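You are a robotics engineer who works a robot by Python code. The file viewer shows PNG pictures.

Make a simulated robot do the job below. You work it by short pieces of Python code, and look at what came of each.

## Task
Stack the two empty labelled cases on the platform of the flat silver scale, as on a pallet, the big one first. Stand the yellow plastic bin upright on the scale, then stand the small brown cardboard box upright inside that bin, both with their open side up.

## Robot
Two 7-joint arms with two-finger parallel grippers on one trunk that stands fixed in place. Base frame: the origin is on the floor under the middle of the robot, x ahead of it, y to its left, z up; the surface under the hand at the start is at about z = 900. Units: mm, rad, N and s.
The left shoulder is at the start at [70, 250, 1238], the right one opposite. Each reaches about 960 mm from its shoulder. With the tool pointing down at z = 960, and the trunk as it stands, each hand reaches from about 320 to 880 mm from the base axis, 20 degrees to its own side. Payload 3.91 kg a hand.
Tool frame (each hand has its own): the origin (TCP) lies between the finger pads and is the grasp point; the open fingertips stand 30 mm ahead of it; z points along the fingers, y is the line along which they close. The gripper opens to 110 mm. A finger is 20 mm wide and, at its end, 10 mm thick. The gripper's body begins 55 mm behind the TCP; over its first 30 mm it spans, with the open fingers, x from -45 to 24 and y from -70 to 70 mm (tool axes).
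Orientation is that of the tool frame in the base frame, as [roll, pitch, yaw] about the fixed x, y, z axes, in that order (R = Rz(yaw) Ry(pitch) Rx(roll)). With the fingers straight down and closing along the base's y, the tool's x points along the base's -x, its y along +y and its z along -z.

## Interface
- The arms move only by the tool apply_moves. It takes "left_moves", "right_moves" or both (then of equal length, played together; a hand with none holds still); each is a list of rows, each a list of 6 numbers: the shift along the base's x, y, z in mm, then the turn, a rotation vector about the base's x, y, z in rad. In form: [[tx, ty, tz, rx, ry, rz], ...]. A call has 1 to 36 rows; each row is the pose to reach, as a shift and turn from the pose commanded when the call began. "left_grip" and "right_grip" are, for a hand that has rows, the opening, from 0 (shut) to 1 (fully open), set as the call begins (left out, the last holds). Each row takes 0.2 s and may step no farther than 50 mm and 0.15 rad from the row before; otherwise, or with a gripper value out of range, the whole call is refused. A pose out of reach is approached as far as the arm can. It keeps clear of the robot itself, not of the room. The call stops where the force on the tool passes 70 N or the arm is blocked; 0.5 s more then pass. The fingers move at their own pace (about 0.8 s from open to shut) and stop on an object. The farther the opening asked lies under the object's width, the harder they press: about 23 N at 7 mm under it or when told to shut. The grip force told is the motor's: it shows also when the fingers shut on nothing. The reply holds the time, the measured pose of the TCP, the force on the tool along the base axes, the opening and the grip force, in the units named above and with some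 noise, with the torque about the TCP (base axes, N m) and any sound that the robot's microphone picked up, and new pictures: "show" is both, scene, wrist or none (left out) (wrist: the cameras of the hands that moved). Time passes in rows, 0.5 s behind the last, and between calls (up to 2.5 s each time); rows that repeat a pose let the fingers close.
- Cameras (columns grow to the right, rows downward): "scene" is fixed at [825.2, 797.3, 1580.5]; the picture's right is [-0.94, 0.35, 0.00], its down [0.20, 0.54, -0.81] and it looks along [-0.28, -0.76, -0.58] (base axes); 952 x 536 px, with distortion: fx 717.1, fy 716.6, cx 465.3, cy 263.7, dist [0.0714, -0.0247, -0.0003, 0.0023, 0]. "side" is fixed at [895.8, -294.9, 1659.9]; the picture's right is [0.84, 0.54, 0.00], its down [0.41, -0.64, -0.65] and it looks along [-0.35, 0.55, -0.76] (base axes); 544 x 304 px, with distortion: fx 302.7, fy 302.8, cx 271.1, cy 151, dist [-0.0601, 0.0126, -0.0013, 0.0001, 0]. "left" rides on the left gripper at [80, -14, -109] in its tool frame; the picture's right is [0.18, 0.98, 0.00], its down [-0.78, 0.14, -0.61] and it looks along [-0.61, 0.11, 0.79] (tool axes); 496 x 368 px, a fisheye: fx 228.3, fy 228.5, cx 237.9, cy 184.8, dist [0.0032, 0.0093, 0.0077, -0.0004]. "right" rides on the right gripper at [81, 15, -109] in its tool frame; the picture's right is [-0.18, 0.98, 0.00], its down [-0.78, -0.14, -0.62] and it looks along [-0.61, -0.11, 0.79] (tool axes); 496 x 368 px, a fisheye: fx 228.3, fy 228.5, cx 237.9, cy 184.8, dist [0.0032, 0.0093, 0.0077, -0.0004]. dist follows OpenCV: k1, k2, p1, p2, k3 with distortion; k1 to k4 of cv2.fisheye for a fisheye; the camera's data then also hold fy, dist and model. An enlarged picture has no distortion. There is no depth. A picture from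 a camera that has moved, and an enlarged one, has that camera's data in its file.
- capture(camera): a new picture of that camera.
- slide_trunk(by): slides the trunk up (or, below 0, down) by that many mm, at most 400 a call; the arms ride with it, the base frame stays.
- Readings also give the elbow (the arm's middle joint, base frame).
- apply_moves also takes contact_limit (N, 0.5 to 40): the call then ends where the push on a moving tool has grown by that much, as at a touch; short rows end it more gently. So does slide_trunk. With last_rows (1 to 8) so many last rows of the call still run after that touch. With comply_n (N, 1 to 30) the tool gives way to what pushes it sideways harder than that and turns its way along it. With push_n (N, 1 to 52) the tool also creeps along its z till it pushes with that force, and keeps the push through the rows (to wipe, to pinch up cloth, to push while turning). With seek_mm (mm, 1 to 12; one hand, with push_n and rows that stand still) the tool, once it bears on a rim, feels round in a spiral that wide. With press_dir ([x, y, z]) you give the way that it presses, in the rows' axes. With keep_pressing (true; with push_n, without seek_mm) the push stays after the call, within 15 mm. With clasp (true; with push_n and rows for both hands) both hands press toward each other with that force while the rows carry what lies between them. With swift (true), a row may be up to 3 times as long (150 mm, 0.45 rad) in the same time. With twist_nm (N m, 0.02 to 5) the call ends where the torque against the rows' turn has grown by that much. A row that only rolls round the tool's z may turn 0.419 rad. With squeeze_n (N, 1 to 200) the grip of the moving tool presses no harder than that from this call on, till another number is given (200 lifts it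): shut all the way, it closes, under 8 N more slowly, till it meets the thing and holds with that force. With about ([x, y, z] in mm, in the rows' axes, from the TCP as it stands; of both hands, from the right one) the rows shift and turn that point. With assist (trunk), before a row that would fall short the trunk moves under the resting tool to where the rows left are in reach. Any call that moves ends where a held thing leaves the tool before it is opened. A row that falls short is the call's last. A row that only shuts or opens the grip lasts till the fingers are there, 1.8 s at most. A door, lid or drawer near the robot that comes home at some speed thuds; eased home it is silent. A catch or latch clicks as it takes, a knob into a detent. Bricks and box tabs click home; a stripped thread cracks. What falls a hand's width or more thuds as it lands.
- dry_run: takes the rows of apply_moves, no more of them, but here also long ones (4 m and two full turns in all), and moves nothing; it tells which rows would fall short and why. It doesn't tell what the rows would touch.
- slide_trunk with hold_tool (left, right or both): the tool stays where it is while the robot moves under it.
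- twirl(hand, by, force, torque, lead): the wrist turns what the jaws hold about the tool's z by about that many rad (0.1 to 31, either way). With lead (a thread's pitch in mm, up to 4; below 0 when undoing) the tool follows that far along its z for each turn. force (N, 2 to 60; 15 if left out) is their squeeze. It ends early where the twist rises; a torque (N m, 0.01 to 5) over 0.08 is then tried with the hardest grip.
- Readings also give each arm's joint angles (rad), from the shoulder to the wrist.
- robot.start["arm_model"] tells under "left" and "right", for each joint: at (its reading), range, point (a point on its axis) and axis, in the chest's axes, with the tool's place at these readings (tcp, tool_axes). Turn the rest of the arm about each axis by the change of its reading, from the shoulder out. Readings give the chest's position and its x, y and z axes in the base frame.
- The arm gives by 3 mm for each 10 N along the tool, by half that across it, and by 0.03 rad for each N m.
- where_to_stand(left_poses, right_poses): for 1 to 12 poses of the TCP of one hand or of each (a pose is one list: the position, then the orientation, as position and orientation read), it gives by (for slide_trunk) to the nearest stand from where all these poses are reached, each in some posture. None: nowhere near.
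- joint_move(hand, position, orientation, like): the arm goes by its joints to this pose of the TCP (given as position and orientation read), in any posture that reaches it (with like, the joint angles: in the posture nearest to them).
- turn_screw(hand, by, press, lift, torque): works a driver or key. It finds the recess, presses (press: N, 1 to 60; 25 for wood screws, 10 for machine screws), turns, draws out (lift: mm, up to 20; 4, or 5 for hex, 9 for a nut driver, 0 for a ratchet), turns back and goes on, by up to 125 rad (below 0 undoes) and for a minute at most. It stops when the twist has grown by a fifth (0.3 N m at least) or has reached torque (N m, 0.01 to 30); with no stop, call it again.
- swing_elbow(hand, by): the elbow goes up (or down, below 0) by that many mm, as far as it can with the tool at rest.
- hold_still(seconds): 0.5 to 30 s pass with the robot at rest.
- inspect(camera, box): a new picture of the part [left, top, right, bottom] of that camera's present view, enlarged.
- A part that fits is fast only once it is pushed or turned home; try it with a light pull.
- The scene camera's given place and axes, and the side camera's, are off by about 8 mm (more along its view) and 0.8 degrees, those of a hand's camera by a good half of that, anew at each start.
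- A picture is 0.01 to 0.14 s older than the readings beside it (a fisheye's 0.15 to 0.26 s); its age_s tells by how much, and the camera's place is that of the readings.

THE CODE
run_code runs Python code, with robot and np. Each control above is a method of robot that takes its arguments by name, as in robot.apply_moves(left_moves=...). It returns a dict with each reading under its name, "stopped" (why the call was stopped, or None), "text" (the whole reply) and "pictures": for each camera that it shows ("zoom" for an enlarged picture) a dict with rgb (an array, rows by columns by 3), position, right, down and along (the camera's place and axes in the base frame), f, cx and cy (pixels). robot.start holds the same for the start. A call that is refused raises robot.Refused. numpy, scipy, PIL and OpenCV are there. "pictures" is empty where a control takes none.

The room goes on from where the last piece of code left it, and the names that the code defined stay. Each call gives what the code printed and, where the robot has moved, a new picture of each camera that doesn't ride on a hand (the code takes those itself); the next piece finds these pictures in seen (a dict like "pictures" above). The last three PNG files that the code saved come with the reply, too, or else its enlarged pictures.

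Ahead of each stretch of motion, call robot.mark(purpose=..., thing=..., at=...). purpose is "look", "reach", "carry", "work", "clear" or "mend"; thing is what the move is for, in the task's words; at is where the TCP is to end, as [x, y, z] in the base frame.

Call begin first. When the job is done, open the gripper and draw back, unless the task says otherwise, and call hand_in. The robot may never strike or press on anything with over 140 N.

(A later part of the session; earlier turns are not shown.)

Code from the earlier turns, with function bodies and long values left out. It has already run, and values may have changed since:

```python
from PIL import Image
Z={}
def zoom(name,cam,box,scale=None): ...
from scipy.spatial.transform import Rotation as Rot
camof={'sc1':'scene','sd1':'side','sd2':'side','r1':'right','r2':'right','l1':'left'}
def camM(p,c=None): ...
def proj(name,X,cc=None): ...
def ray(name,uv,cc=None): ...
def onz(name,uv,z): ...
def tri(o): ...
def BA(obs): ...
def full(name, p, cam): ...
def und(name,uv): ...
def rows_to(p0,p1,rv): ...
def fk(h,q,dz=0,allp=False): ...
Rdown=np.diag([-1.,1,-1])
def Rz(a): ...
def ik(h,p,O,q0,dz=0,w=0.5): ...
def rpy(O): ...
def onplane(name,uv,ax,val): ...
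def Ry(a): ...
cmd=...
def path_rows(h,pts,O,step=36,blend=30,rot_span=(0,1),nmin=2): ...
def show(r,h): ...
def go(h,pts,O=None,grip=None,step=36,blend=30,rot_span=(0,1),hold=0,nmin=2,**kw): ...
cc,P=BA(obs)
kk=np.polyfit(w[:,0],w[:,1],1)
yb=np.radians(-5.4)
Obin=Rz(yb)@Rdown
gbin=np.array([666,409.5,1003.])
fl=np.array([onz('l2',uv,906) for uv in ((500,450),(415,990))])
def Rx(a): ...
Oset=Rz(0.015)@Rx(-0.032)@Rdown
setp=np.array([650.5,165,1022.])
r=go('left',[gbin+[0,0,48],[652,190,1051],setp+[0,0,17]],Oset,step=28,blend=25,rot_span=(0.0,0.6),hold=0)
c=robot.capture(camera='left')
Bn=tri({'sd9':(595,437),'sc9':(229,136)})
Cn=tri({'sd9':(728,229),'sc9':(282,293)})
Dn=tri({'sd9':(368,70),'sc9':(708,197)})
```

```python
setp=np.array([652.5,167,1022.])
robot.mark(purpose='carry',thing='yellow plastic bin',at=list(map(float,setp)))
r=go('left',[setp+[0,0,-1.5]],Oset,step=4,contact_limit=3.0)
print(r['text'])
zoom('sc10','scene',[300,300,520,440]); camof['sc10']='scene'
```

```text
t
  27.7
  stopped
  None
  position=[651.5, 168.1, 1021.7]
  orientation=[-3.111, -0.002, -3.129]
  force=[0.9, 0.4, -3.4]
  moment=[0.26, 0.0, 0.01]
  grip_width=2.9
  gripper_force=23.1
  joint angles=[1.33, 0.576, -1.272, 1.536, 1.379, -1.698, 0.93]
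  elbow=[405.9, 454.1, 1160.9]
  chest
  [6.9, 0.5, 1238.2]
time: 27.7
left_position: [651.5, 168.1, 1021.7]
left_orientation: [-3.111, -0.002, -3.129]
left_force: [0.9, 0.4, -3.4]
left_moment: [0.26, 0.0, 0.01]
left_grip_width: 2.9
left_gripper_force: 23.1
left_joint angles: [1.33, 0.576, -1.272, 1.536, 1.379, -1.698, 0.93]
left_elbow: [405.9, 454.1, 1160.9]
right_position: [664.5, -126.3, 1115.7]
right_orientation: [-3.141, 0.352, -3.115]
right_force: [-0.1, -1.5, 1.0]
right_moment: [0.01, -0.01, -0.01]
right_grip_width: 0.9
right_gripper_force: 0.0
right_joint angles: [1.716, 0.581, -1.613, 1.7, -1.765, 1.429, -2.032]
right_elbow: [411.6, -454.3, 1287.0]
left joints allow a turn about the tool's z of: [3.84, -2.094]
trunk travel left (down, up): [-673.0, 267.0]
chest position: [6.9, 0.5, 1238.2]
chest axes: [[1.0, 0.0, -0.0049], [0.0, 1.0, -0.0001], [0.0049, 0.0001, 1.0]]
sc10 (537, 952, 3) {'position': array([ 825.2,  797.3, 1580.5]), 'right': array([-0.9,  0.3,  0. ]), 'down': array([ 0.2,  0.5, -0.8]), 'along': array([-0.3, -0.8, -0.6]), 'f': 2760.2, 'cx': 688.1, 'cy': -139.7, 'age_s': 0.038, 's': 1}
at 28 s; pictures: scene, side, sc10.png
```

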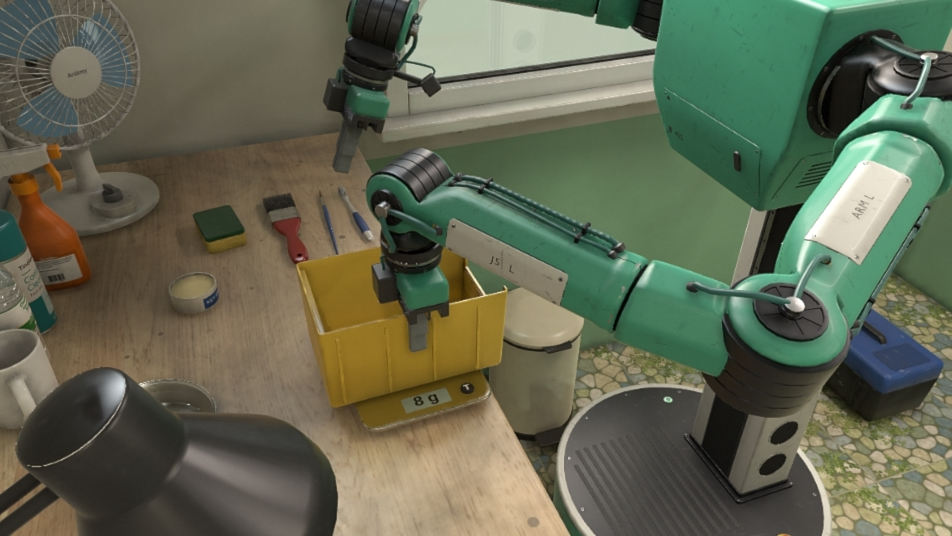

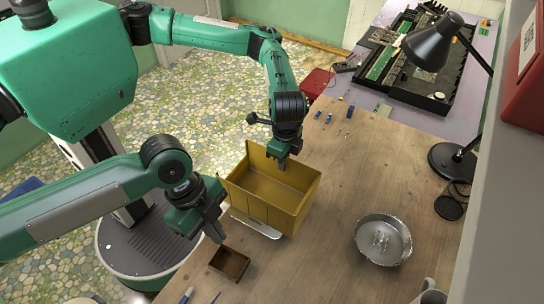

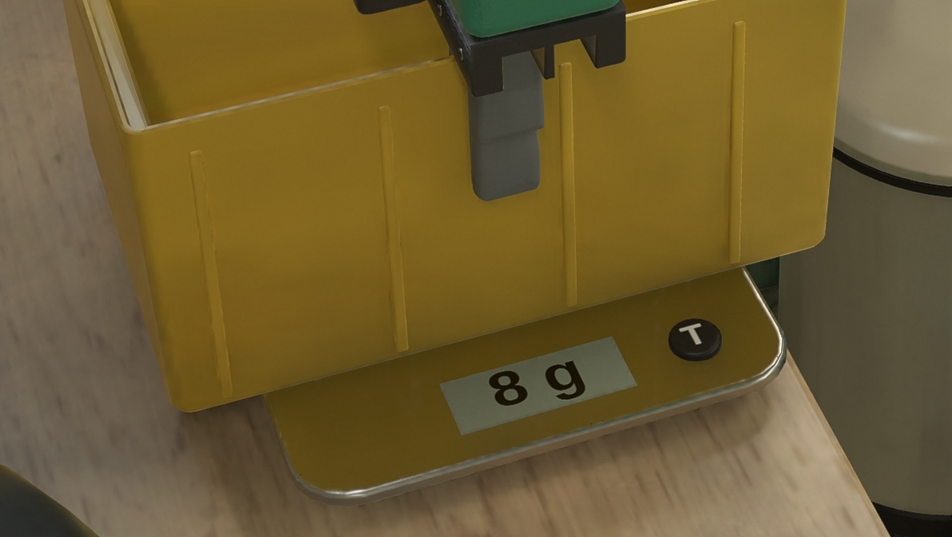

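```python
r=go('left',[cmd['left'][0]+[0,0,-1.5]],Oset,step=4,nmin=1)
away=np.array([540,410,1150.])
pts=[cmd['left'][0]+[0,3,110],away]
d=robot.dry_run(left_moves=path_rows('left',pts,Rdown,42,35,(0.3,1)))['text']; print(d)
robot.mark(purpose='clear',thing='yellow plastic bin',at=list(map(float,away)))
r=robot.apply_moves(left_moves=[[0]*6],left_grip=0.4); show(r,'left')
if 'every row' in d and r['left_grip_width']>35:
    r=go('left',pts,Rdown,step=42,blend=35,rot_span=(0.3,1))
zoom('sd11','side',[195,130,340,295]); camof['sd11']='side'
zoom('sc11','scene',[270,210,540,440]); camof['sc11']='scene'
c=robot.capture(camera='right'); full('RF3',c['pictures']['right'],'right')
Image.fromarray(Z['RF3']['rgb']).resize((992,736),Image.LANCZOS).save('right.png')
```

```text
t
  28.2
  stopped
  None
  position=[653.3, 166.8, 1019.5]
  orientation=[-3.111, -0.002, -3.129]
  force=[0.3, 0.6, -1.2]
  moment=[0.31, -0.09, 0.01]
  grip_width=2.9
  gripper_force=23.0
  joint angles=[1.33, 0.572, -1.274, 1.531, 1.377, -1.698, 0.929]
  elbow=[409.6, 448.5, 1160.5]
  chest
  [6.6, 0.5, 1238.3]
every row is in reach
t
  28.9
  stopped
  None
  position=[654.1, 167.2, 1019.7]
  orientation=[-3.114, -0.003, -3.128]
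  force=[1.0, -0.1, 0.9]
  moment=[0.01, 0.0, -0.01]
  grip_width=43.9
  gripper_force=0.1
  joint angles=[1.33, 0.571, -1.276, 1.527, 1.375, -1.7, 0.929]
  elbow=[407.4, 450.3, 1161.5]
  chest
  [6.6, 0.5, 1238.3]
t
  32.4
  stopped
  None
  position=[540.3, 412.4, 1148.1]
  orientation=[-3.141, 0.002, -3.141]
  force=[0.3, 0.1, -0.9]
  moment=[0.0, 0.0, 0.0]
  grip_width=43.9
  gripper_force=0.0
  joint angles=[1.534, 1.175, -1.253, 1.826, 1.627, -1.845, 0.654]
  elbow=[239.9, 612.9, 1237.8]
  chest
  [5.1, 1.2, 1238.1]
sd11 (307, 544, 3) {'position': array([ 895.8, -294.9, 1659.9]), 'right': array([0.8, 0.5, 0. ]), 'down': array([ 0.4, -0.6, -0.7]), 'along': array([-0.4,  0.6, -0.8]), 'f': 554.4, 'cx': 278.8, 'cy': 38.5, 'age_s': 0.03, 's': 2}
sc11 (537, 952, 3) {'position': array([ 825.2,  797.3, 1580.5]), 'right': array([-0.9,  0.3,  0. ]), 'down': array([ 0.2,  0.5, -0.8]), 'along': array([-0.3, -0.8, -0.6]), 'f': 1677.4, 'cx': 616.3, 'cy': 125.6, 'age_s': 0.045, 's': 1}
at 32 s; pictures: scene, side, sd11.png, sc11.png, right.png
```

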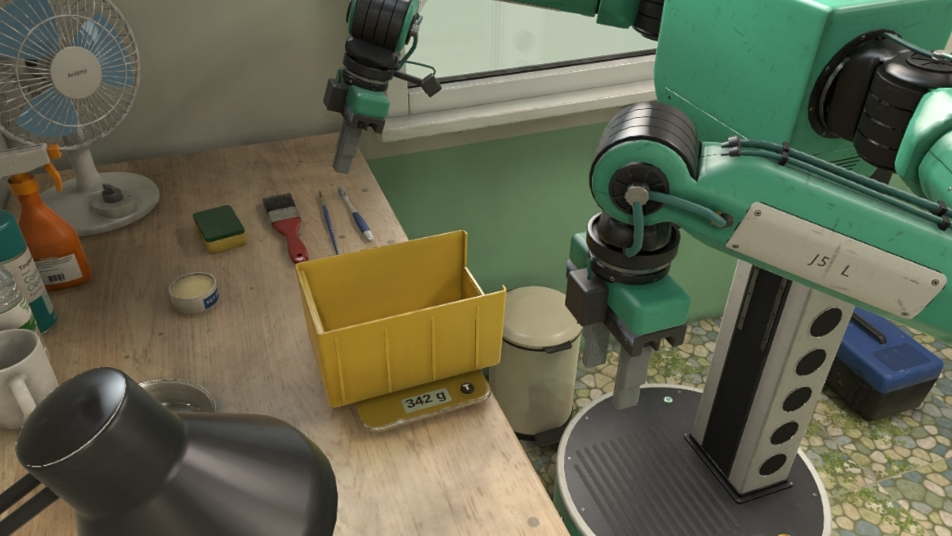

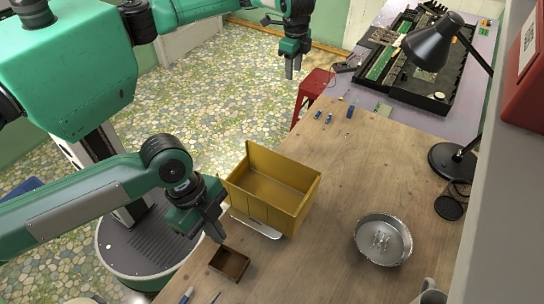

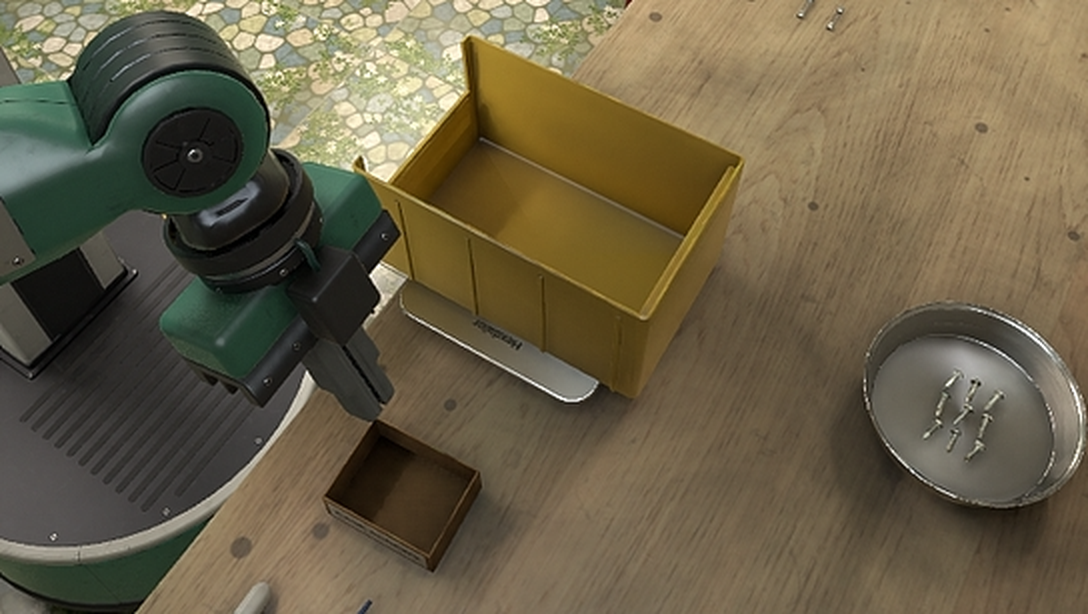

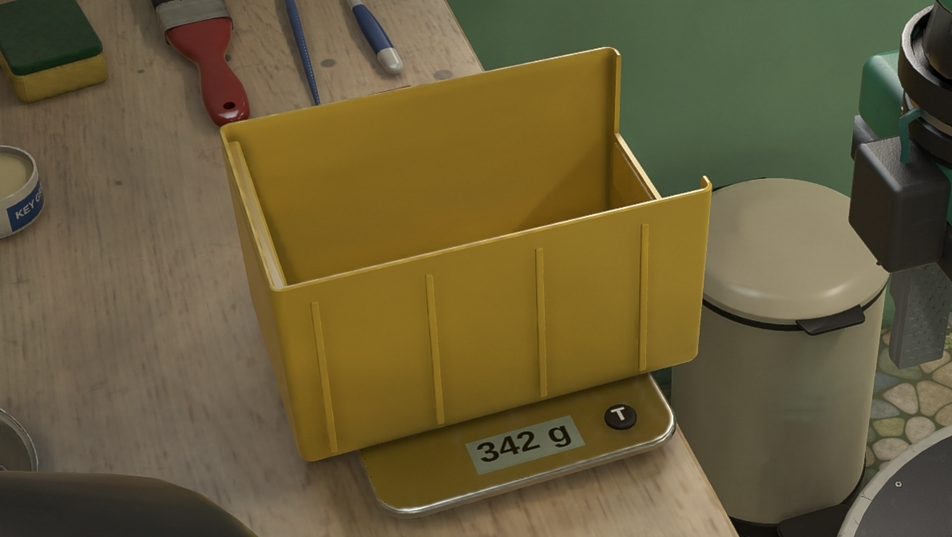

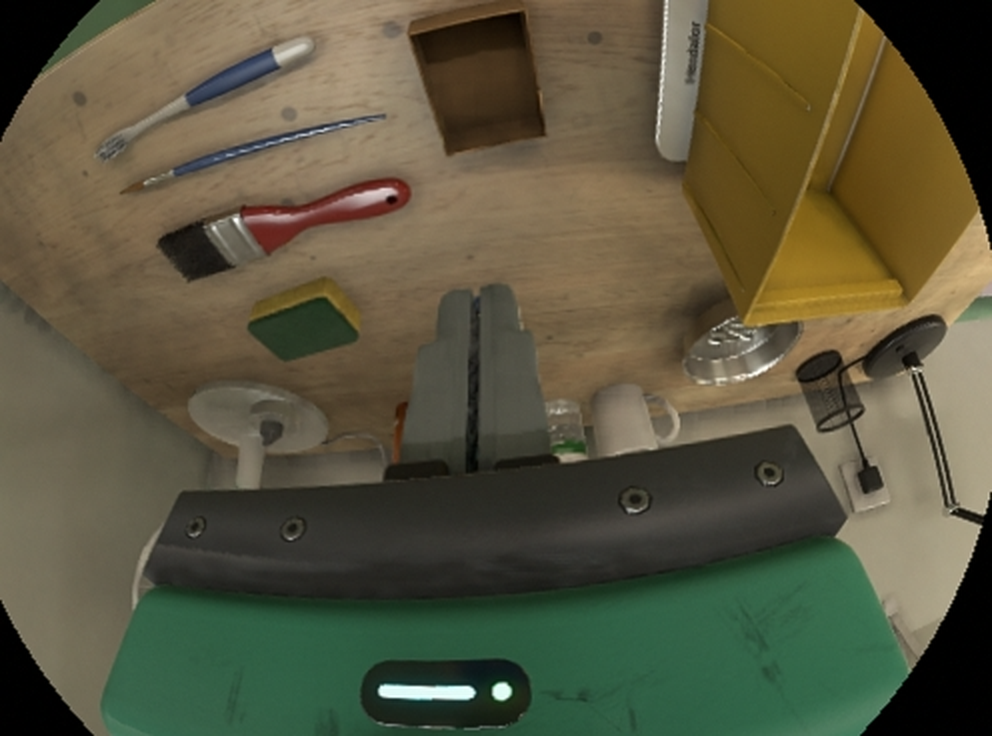

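```python
An=tri({'sd11':(353,163),'sc11':(618,45)});Bn=tri({'sd11':(646,322),'sc11':(218,126)}); Cn=tri({'sd11':(747,159),'sc11':(273,291)}); Dn=tri({'sd11':(468,34),'sc11':(714,188)})
print(An,Bn,Cn,Dn,(An+Bn+Cn+Dn)/4)
print('via right cam B',onz('RF3',und('RF3',(744/2,325/2)),1047),'C',onz('RF3',und('RF3',(906/2,308/2)),1047),'brush end',onz('r7',(135,662),906))
cb=np.mean([P[k] for k in('n1','n2','n3','n4')],0); a2=np.arctan2(*(P['n2']+P['n3']-P['n1']-P['n4'])[1::-1]); print(cb,np.degrees(a2))
O2=Rz(a2)@Rdown; g2=np.array([cb[0]+1,cb[1]+0.5,938.])
pts=[g2+[0,0,65],g2]
rows=path_rows('right',pts,O2,30,30,(0,0.6))
Rc=cmd['right'][0]; rv2=rows[-1][3:]
d=robot.dry_run(right_moves=rows+[list(np.array(p)-Rc)+rv2 for p in ([657,-100,1110],[646,93,1110],[646,93,958],[560,-150,1180])])['text']; print(d)
if 'every row' in d:
    robot.mark(purpose='mend',thing='small brown cardboard box',at=list(map(float,g2)))
    r=go('right',pts,O2,grip=0.8,step=30,blend=30,rot_span=(0,0.6),squeeze_n=16)
    zoom('r12','right',[150,70,340,230]); camof['r12']='right'
    zoom('sd12','side',[185,215,275,295]); camof['sd12']='side'
```

```text
[ 529.5   21.  1046.9] [ 762.7   18.7 1045.4] [ 762.3  166.6 1045.7] [ 529.   164.9 1045.3] [ 645.9   92.8 1045.8]
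via right cam B [ 758.6   18.2 1047. ] C [ 761.4  162.1 1047. ] brush end [ 675.8 -177.8  906. ]
[ 657.1 -114.2  932.8] 3.5066895506362807
every row is in reach
t
  34.7
  stopped
  None
  position=[658.0, -112.6, 938.7]
  orientation=[3.141, 0.001, -3.08]
  force=[1.0, 0.1, 0.0]
  moment=[0.01, -0.01, -0.01]
  grip_width=87.5
  gripper_force=0.0
  joint angles=[1.464, 0.454, -1.682, 1.429, -1.648, 1.398, -2.218]
  elbow=[436.1, -407.4, 1195.1]
  chest
  [5.3, 1.4, 1238.1]
r12 (496, 496, 3) {'position': array([ 576.1, -105.1, 1048.2]), 'right': array([ 0.1,  1. , -0. ]), 'down': array([ 0.8, -0.1,  0.6]), 'along': array([ 0.6, -0.1, -0.8]), 'f': 510.8, 'cx': 226.8, 'cy': 344.0, 'age_s': 0.238, 's': 2}
sd12 (307, 544, 3) {'position': array([ 895.8, -294.9, 1659.9]), 'right': array([0.8, 0.5, 0. ]), 'down': array([ 0.4, -0.6, -0.7]), 'along': array([-0.4,  0.6, -0.8]), 'f': 1124.3, 'cx': 427.6, 'cy': -238.4, 'age_s': 0.05, 's': 2}
at 35 s; pictures: scene, side, r12.png, sd12.png
```

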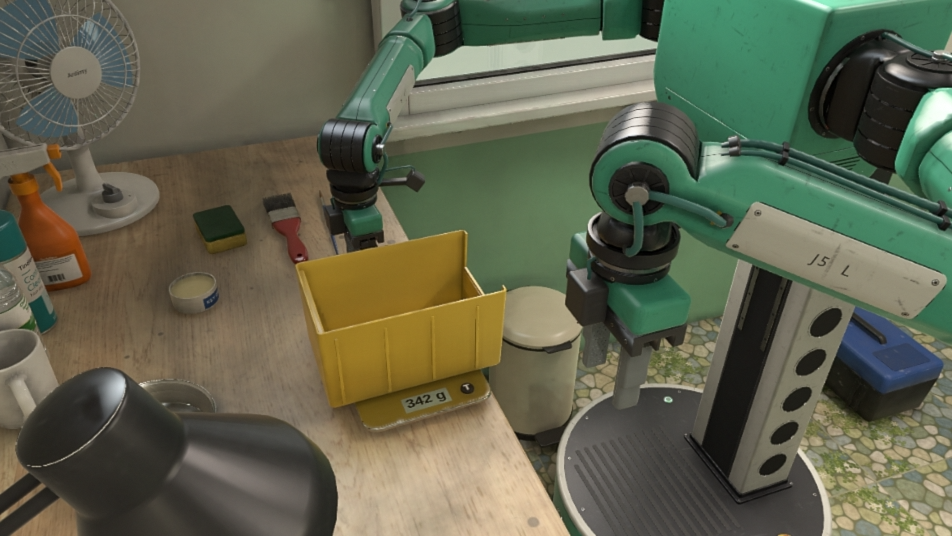

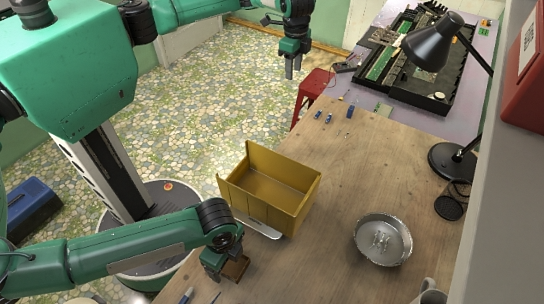

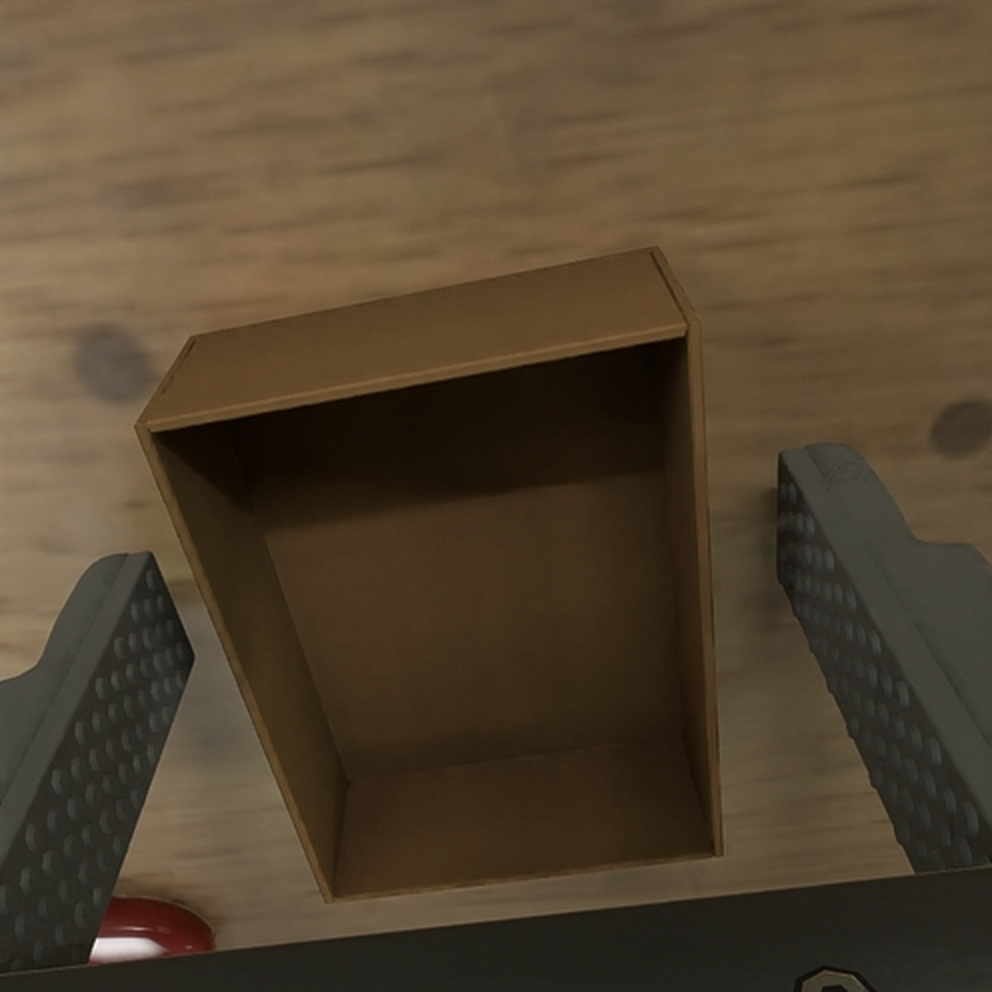

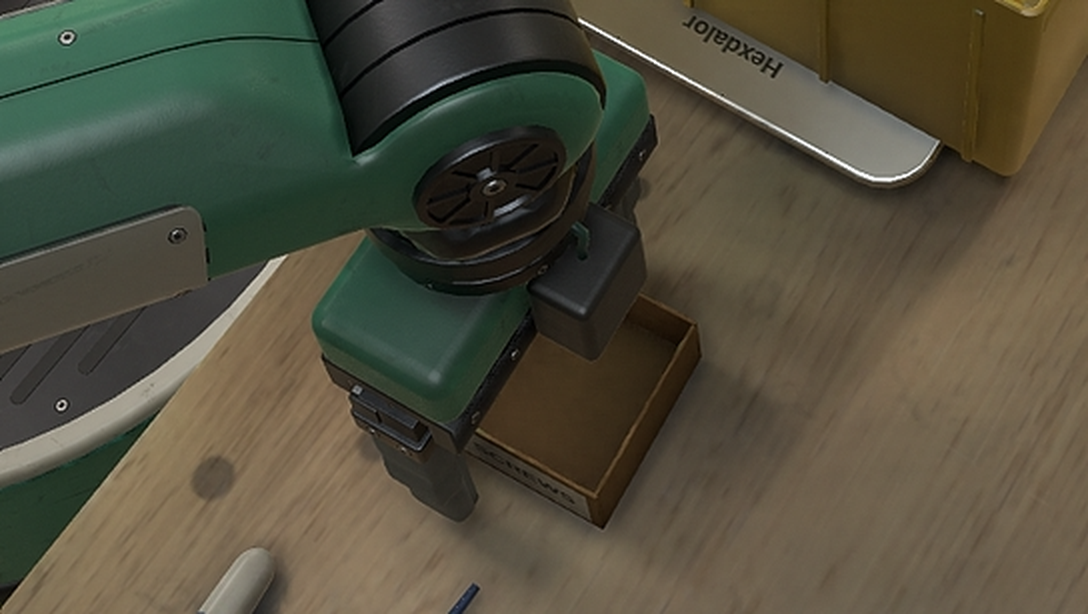

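```python
r=robot.apply_moves(right_moves=[[0]*6],right_grip=0,squeeze_n=16); print(r['text'])
grasp_box=(np.array(r['right_position']),Rot.from_euler('xyz',r['right_orientation']).as_matrix())
zoom('r13','right',[150,70,340,230]); camof['r13']='right'
```

```text
time: 36.1
left_position: [540.3, 412.3, 1148.1]
left_orientation: [-3.141, 0.004, -3.141]
left_force: [0.3, -0.5, 0.0]
left_mean force: [0.12, -0.21, -0.11]
left_moment: [0.02, 0.0, 0.02]
left_grip_width: 43.9
left_gripper_force: 0.0
left_joint angles: [1.534, 1.175, -1.253, 1.826, 1.627, -1.845, 0.656]
left_elbow: [239.9, 612.9, 1237.8]
right_position: [657.6, -112.1, 939.1]
right_orientation: [3.141, 0.003, -3.08]
right_force: [-1.0, 0.4, 0.1]
right_mean force: [0.2, -0.05, 0.0]
right_moment: [-0.01, -0.01, 0.01]
right_grip_width: 61.6
right_gripper_force: 15.3
right_joint angles: [1.464, 0.454, -1.682, 1.433, -1.649, 1.398, -2.215]
right_elbow: [435.6, -408.8, 1197.6]
right joints allow a turn about the tool's z of: [5.236, -0.698]
trunk travel left (down, up): [-673.0, 267.0]
chest position: [5.2, 1.4, 1238.0]
chest axes: [[1.0, 0.0, -0.004], [0.0, 1.0, -0.0011], [0.004, 0.0011, 1.0]]
r13 (496, 496, 3) {'position': array([ 575.9, -103.5, 1050.3]), 'right': array([ 0.1,  1. , -0. ]), 'down': array([ 0.8, -0.1,  0.6]), 'along': array([ 0.6, -0.1, -0.8]), 'f': 510.8, 'cx': 226.8, 'cy': 344.0, 'age_s': 0.24, 's': 2}
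at 36 s; pictures: scene, side, r13.png
```

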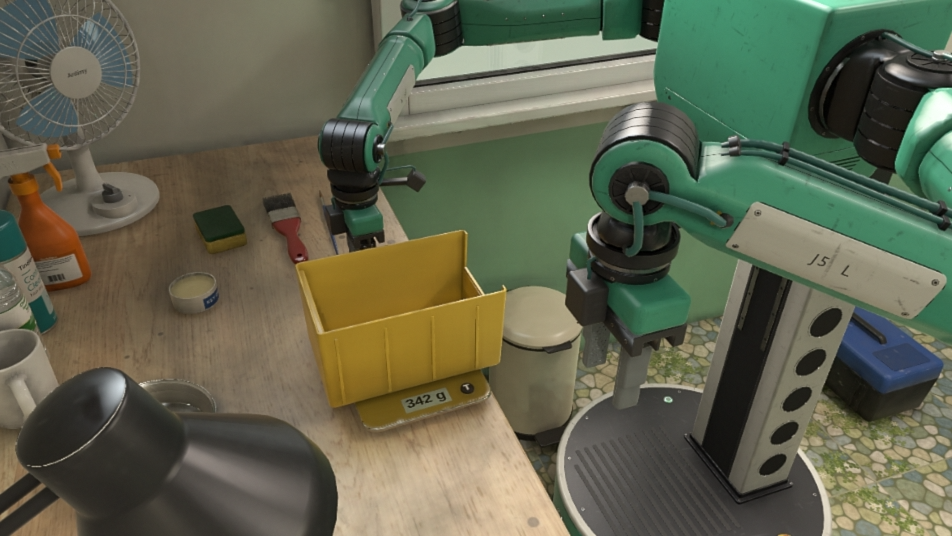

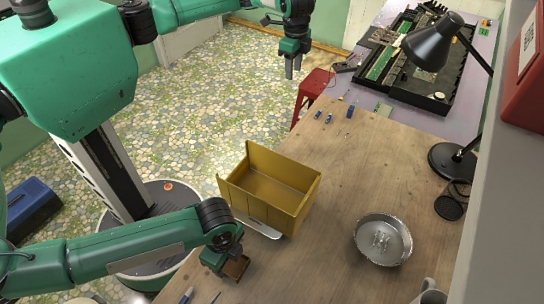

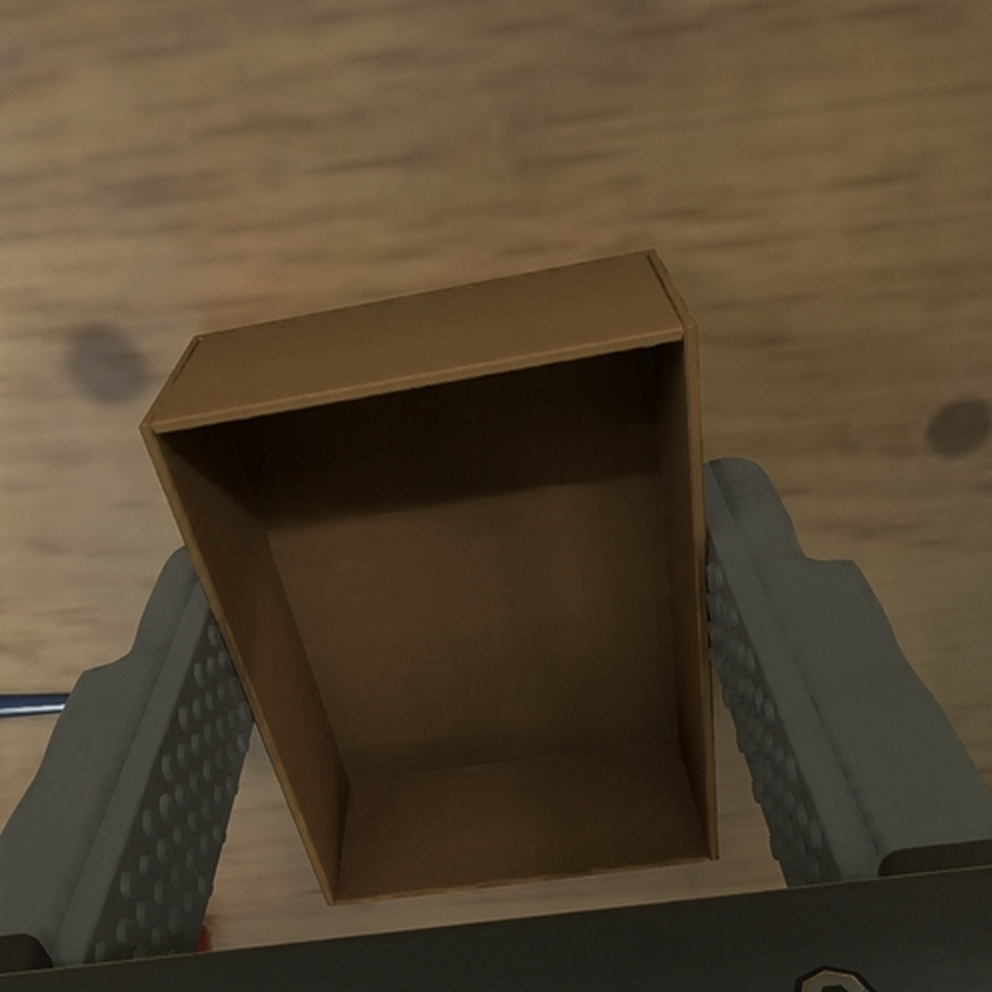

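```python
O3=Rz(0.01)@Rdown
put=np.array([646,92,960.])
robot.mark(purpose='carry',thing='small brown cardboard box',at=list(map(float,put)))
r=go('right',[[655,-100,1110],[646,92,1110],[646,92,1010]],O3,step=32,blend=45,rot_span=(0.05,0.6))
print(r['text'])
zoom('r14','right',[150,70,340,230]); camof['r14']='right'
c=robot.capture(camera='right'); full('RF4',c['pictures']['right'],'right')
Image.fromarray(Z['RF4']['rgb']).resize((992,736),Image.LANCZOS).save('right.png')
zoom('sc14','scene',[270,180,540,440]); camof['sc14']='scene'
```

```text
t
  40.5
  stopped
  None
  position=[647.3, 90.8, 1012.0]
  orientation=[3.141, 0.002, -3.134]
  force=[0.1, -1.1, 0.3]
  moment=[-0.01, 0.0, 0.0]
  grip_width=61.6
  gripper_force=15.2
  joint angles=[1.552, 0.021, -1.651, 1.164, -1.56, 1.484, -2.007]
  elbow=[471.1, -237.7, 1234.5]
  chest
  [4.3, 2.1, 1242.7]
time: 40.5
left_position: [542.1, 410.5, 1148.3]
left_orientation: [-3.141, 0.004, -3.141]
left_force: [0.2, 0.1, -0.1]
left_moment: [-0.04, 0.02, -0.07]
left_grip_width: 43.9
left_gripper_force: 0.1
left_joint angles: [1.548, 1.176, -1.285, 1.831, 1.627, -1.826, 0.658]
left_elbow: [241.0, 613.5, 1246.0]
right_position: [647.3, 90.8, 1012.0]
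right_orientation: [3.141, 0.002, -3.134]
right_force: [0.1, -1.1, 0.3]
right_moment: [-0.01, 0.0, 0.0]
right_grip_width: 61.6
right_gripper_force: 15.2
right_joint angles: [1.552, 0.021, -1.651, 1.164, -1.56, 1.484, -2.007]
right_elbow: [471.1, -237.7, 1234.5]
right joints allow a turn about the tool's z of: [5.061, -0.873]
trunk travel left (down, up): [-673.0, 267.0]
chest position: [4.3, 2.1, 1242.7]
chest axes: [[1.0, 0.0, -0.0041], [0.0, 1.0, -0.0019], [0.0041, 0.0019, 1.0]]
r14 (496, 496, 3) {'position': array([ 565.9,  104.1, 1121.5]), 'right': array([0.2, 1. , 0. ]), 'down': array([ 0.8, -0.1,  0.6]), 'along': array([ 0.6, -0.1, -0.8]), 'f': 510.8, 'cx': 226.8, 'cy': 344.0, 'age_s': 0.23, 's': 2}
sc14 (537, 952, 3) {'position': array([ 825.2,  797.3, 1580.5]), 'right': array([-0.9,  0.3,  0. ]), 'down': array([ 0.2,  0.5, -0.8]), 'along': array([-0.3, -0.8, -0.6]), 'f': 1484.1, 'cx': 600.1, 'cy': 173.0, 'age_s': 0.023, 's': 1}
at 41 s; pictures: scene, side, r14.png, right.png, sc14.png
```

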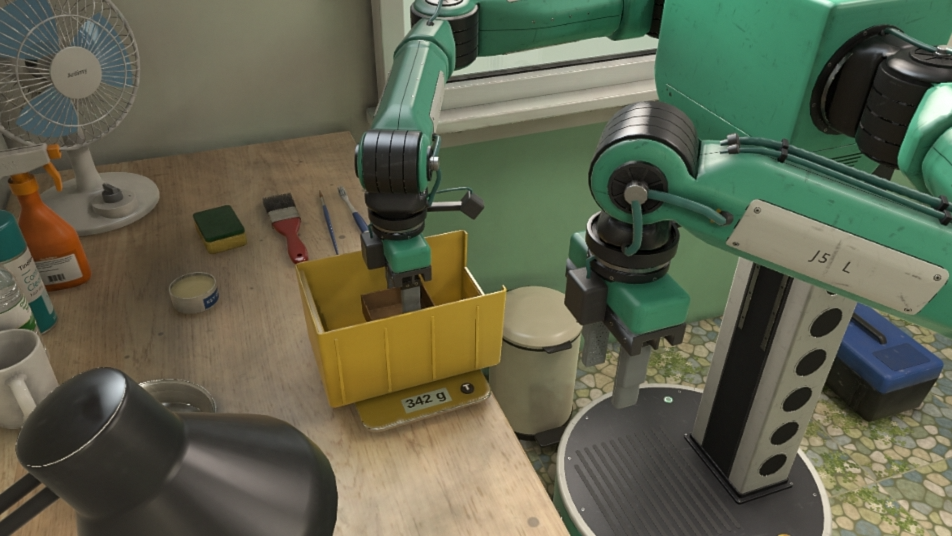

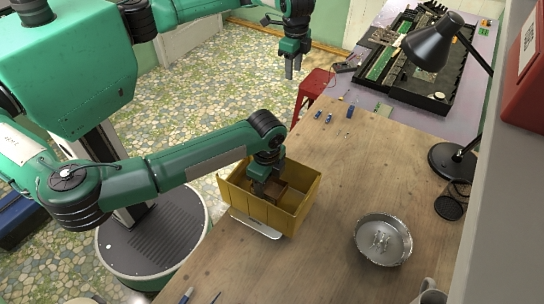

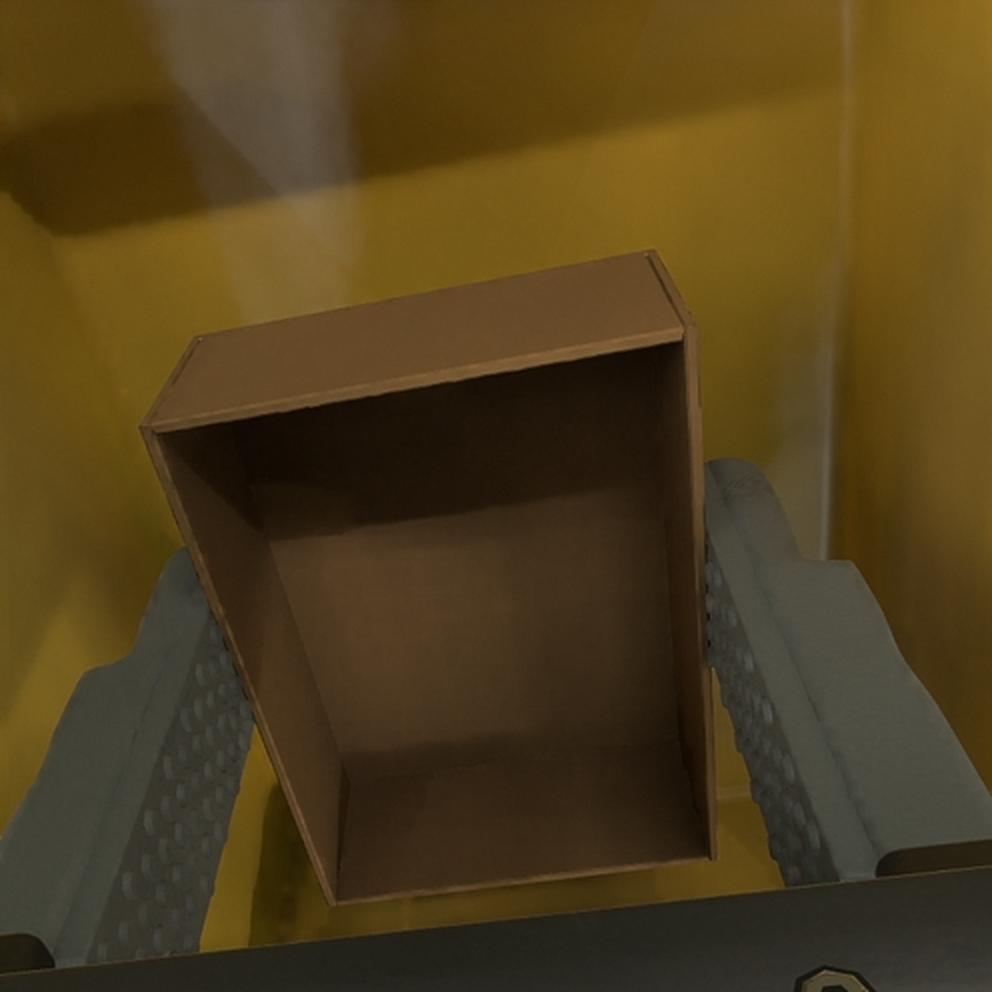

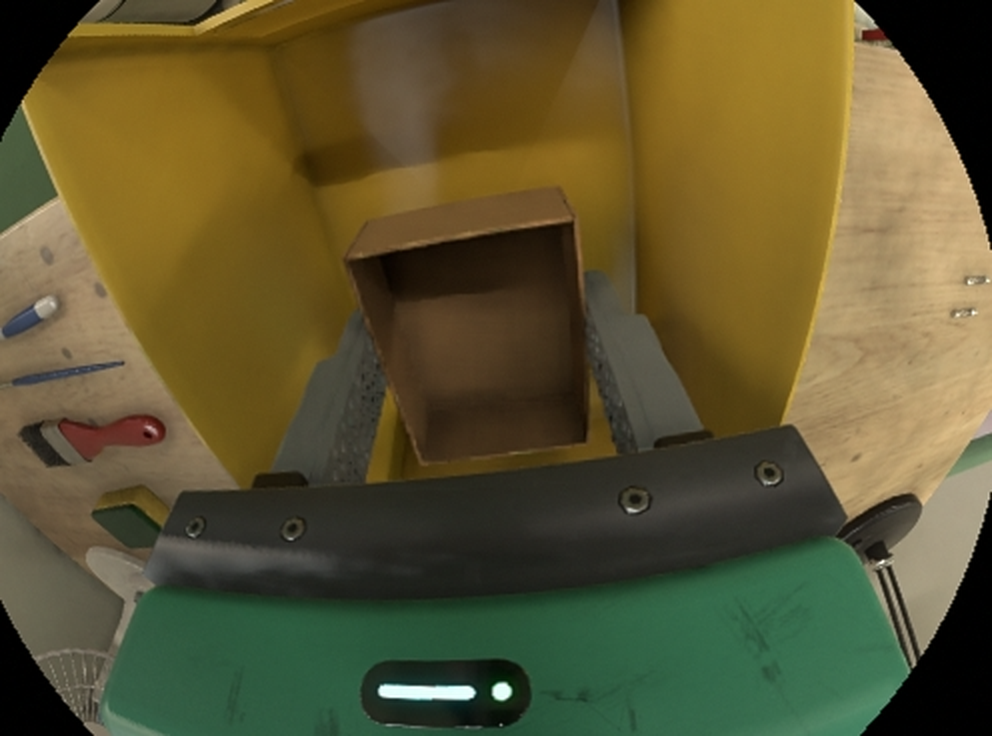

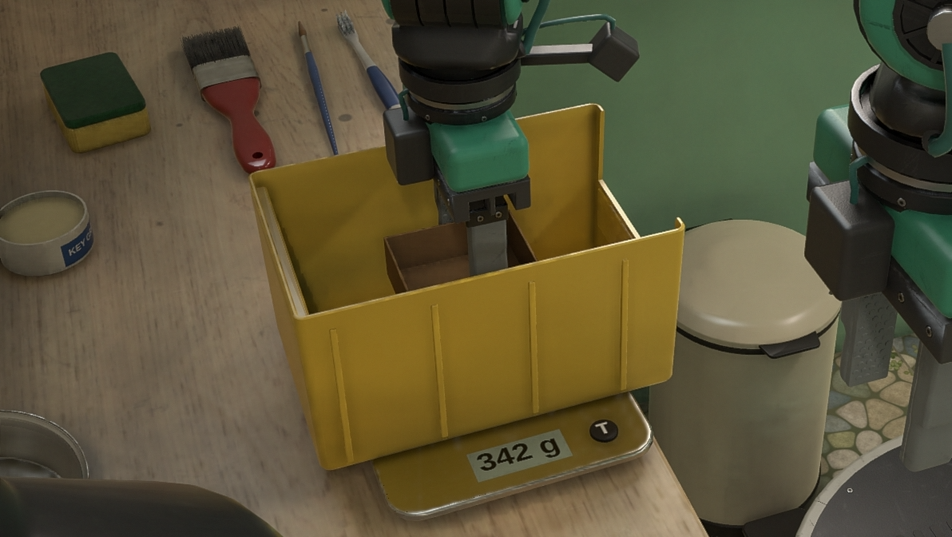

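```python
rim=np.array([onz('RF4',und('RF4',(u/2,v/2)),1046) for u,v in ((61,200),(235,480),(838,200),(788,415))]); print(rim, rim[:,1].mean())
yc=rim[:,1].mean()
if abs(yc-92)<5:
    r=go('right',[[646,(yc+93)/2,957.5]],O3,step=8,contact_limit=3.0)
    zoom('sc15','scene',[270,180,540,440]); camof['sc15']='scene'
    zoom('r15','right',[130,50,360,240]); camof['r15']='right'
```

```text
[[ 563.3   21.  1046. ]
 [ 645.3   23.1 1046. ]
 [ 592.   166.6 1046. ]
 [ 646.1  167.6 1046. ]] 94.56849910491309
t
  43.6
  stopped
  stopped in row 10 (right hand): the force on the tool changed by as much as was asked; the commanded pose now lies on the row's line, as far along as the tool got
  position=[646.0, 93.9, 961.2]
  orientation=[3.141, 0.0, -3.134]
  force=[-0.1, 0.2, 0.5]
  moment=[0.01, -0.02, 0.0]
  grip_width=61.6
  gripper_force=15.5
  joint angles=[1.487, 0.005, -1.688, 1.134, -1.6, 1.424, -2.014]
  elbow=[468.1, -231.1, 1207.3]
  chest
  [4.3, 2.2, 1242.6]
sc15 (537, 952, 3) {'position': array([ 825.2,  797.3, 1580.5]), 'right': array([-0.9,  0.3,  0. ]), 'down': array([ 0.2,  0.5, -0.8]), 'along': array([-0.3, -0.8, -0.6]), 'f': 1484.1, 'cx': 600.1, 'cy': 173.0, 'age_s': 0.044, 's': 1}
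r15 (496, 496, 3) {'position': array([ 564.2,  106.2, 1071.8]), 'right': array([0.2, 1. , 0. ]), 'down': array([ 0.8, -0.1,  0.6]), 'along': array([ 0.6, -0.1, -0.8]), 'f': 393.1, 'cx': 229.2, 'cy': 341.3, 'age_s': 0.251, 's': 2}
at 44 s; pictures: scene, side, sc15.png, r15.png
```

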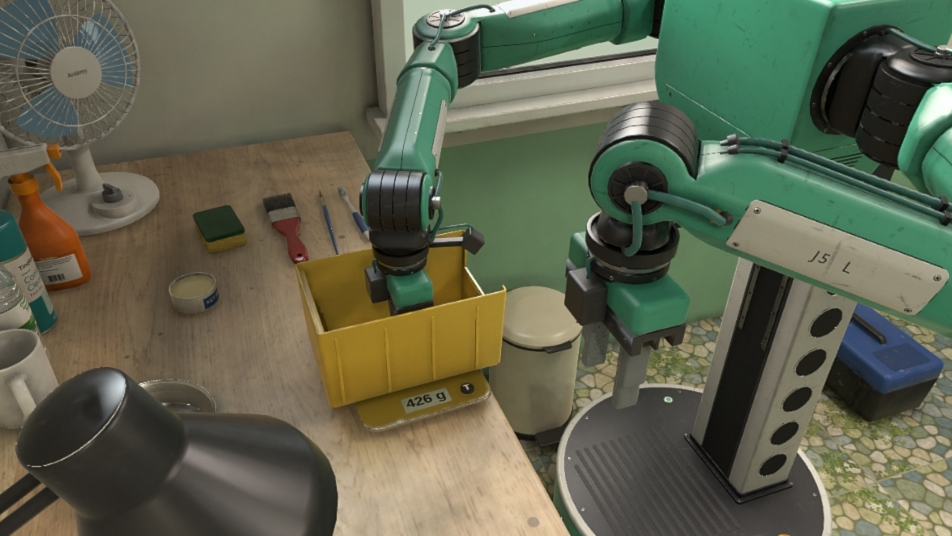

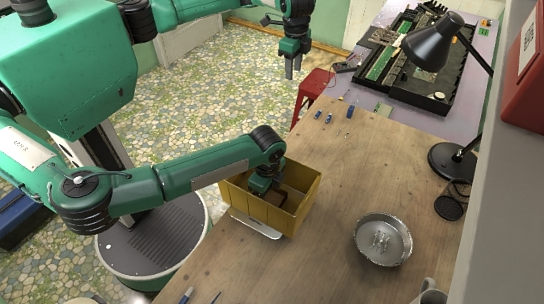

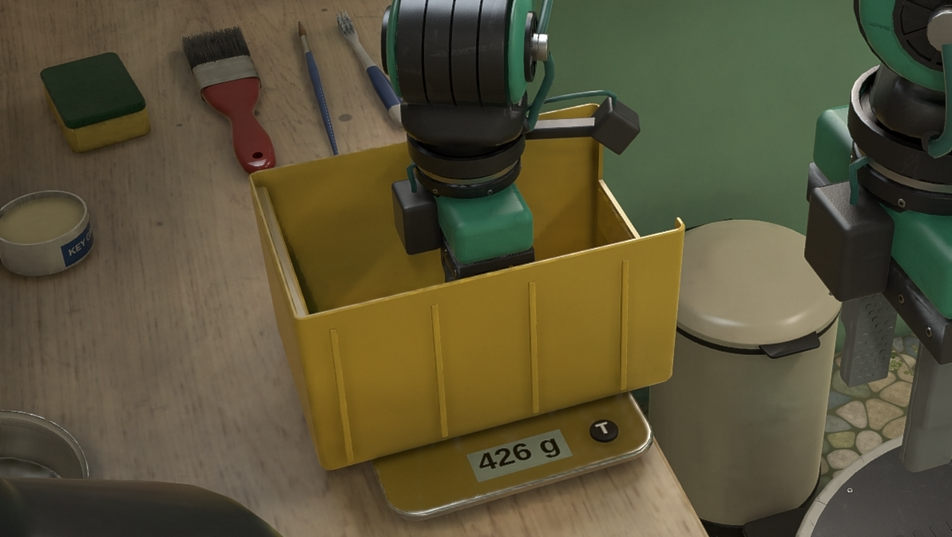

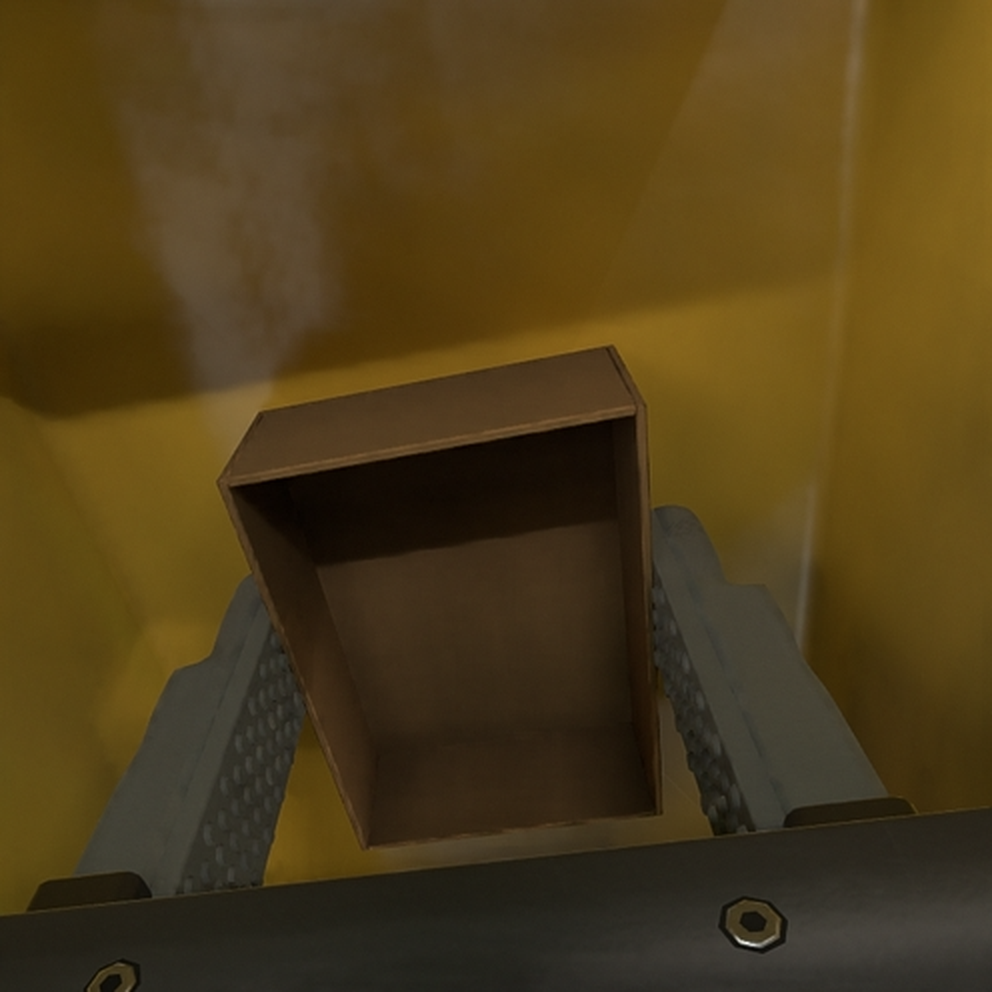

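```python
end=np.array([540,-190,1160.])
pts=[cmd['right'][0]+[0,0,175],end]
d=robot.dry_run(right_moves=path_rows('right',pts,O3,36,40))['text']; print(d)
robot.mark(purpose='clear',thing='small brown cardboard box',at=list(map(float,end)))
r=robot.apply_moves(right_moves=[[0]*6],right_grip=0.74); show(r,'right')
if 'every row' in d and r['right_grip_width']>76:
    r=go('right',pts,O3,step=36,blend=40)
zoom('sd16','side',[205,130,335,250]); camof['sd16']='side'
zoom('sc16','scene',[270,210,540,440]); camof['sc16']='scene'
c=robot.capture(camera='left')
Image.fromarray(c['pictures']['left']['rgb']).resize((992,736),Image.LANCZOS).save('left.png')
```

```text
every row is in reach
t
  44.1
  stopped
  None
  position=[646.0, 94.4, 961.0]
  orientation=[3.141, 0.0, -3.134]
  force=[0.1, 0.0, -0.4]
  moment=[-0.01, 0.0, 0.01]
  grip_width=82.1
  gripper_force=0.1
  joint angles=[1.487, 0.003, -1.688, 1.131, -1.6, 1.424, -2.016]
  elbow=[468.1, -231.1, 1207.3]
  chest
  [4.4, 2.2, 1242.6]
t
  48.6
  stopped
  None
  position=[540.5, -190.7, 1162.1]
  orientation=[3.141, 0.0, -3.134]
  force=[0.0, -0.6, 1.0]
  moment=[0.0, -0.02, 0.01]
  grip_width=82.1
  gripper_force=0.0
  joint angles=[1.742, 0.773, -1.492, 1.894, -1.391, 1.716, -2.012]
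  elbow=[365.1, -514.1, 1297.8]
  chest
  [4.7, 1.0, 1242.0]
sd16 (307, 544, 3) {'position': array([ 895.8, -294.9, 1659.9]), 'right': array([0.8, 0.5, 0. ]), 'down': array([ 0.4, -0.6, -0.7]), 'along': array([-0.4,  0.6, -0.8]), 'f': 767.9, 'cx': 274.7, 'cy': 53.3, 'age_s': 0.037, 's': 2}
sc16 (537, 952, 3) {'position': array([ 825.2,  797.3, 1580.5]), 'right': array([-0.9,  0.3,  0. ]), 'down': array([ 0.2,  0.5, -0.8]), 'along': array([-0.3, -0.8, -0.6]), 'f': 1677.4, 'cx': 616.3, 'cy': 125.6, 'age_s': 0.051, 's': 1}
at 49 s; pictures: scene, side, sd16.png, sc16.png, left.png
```

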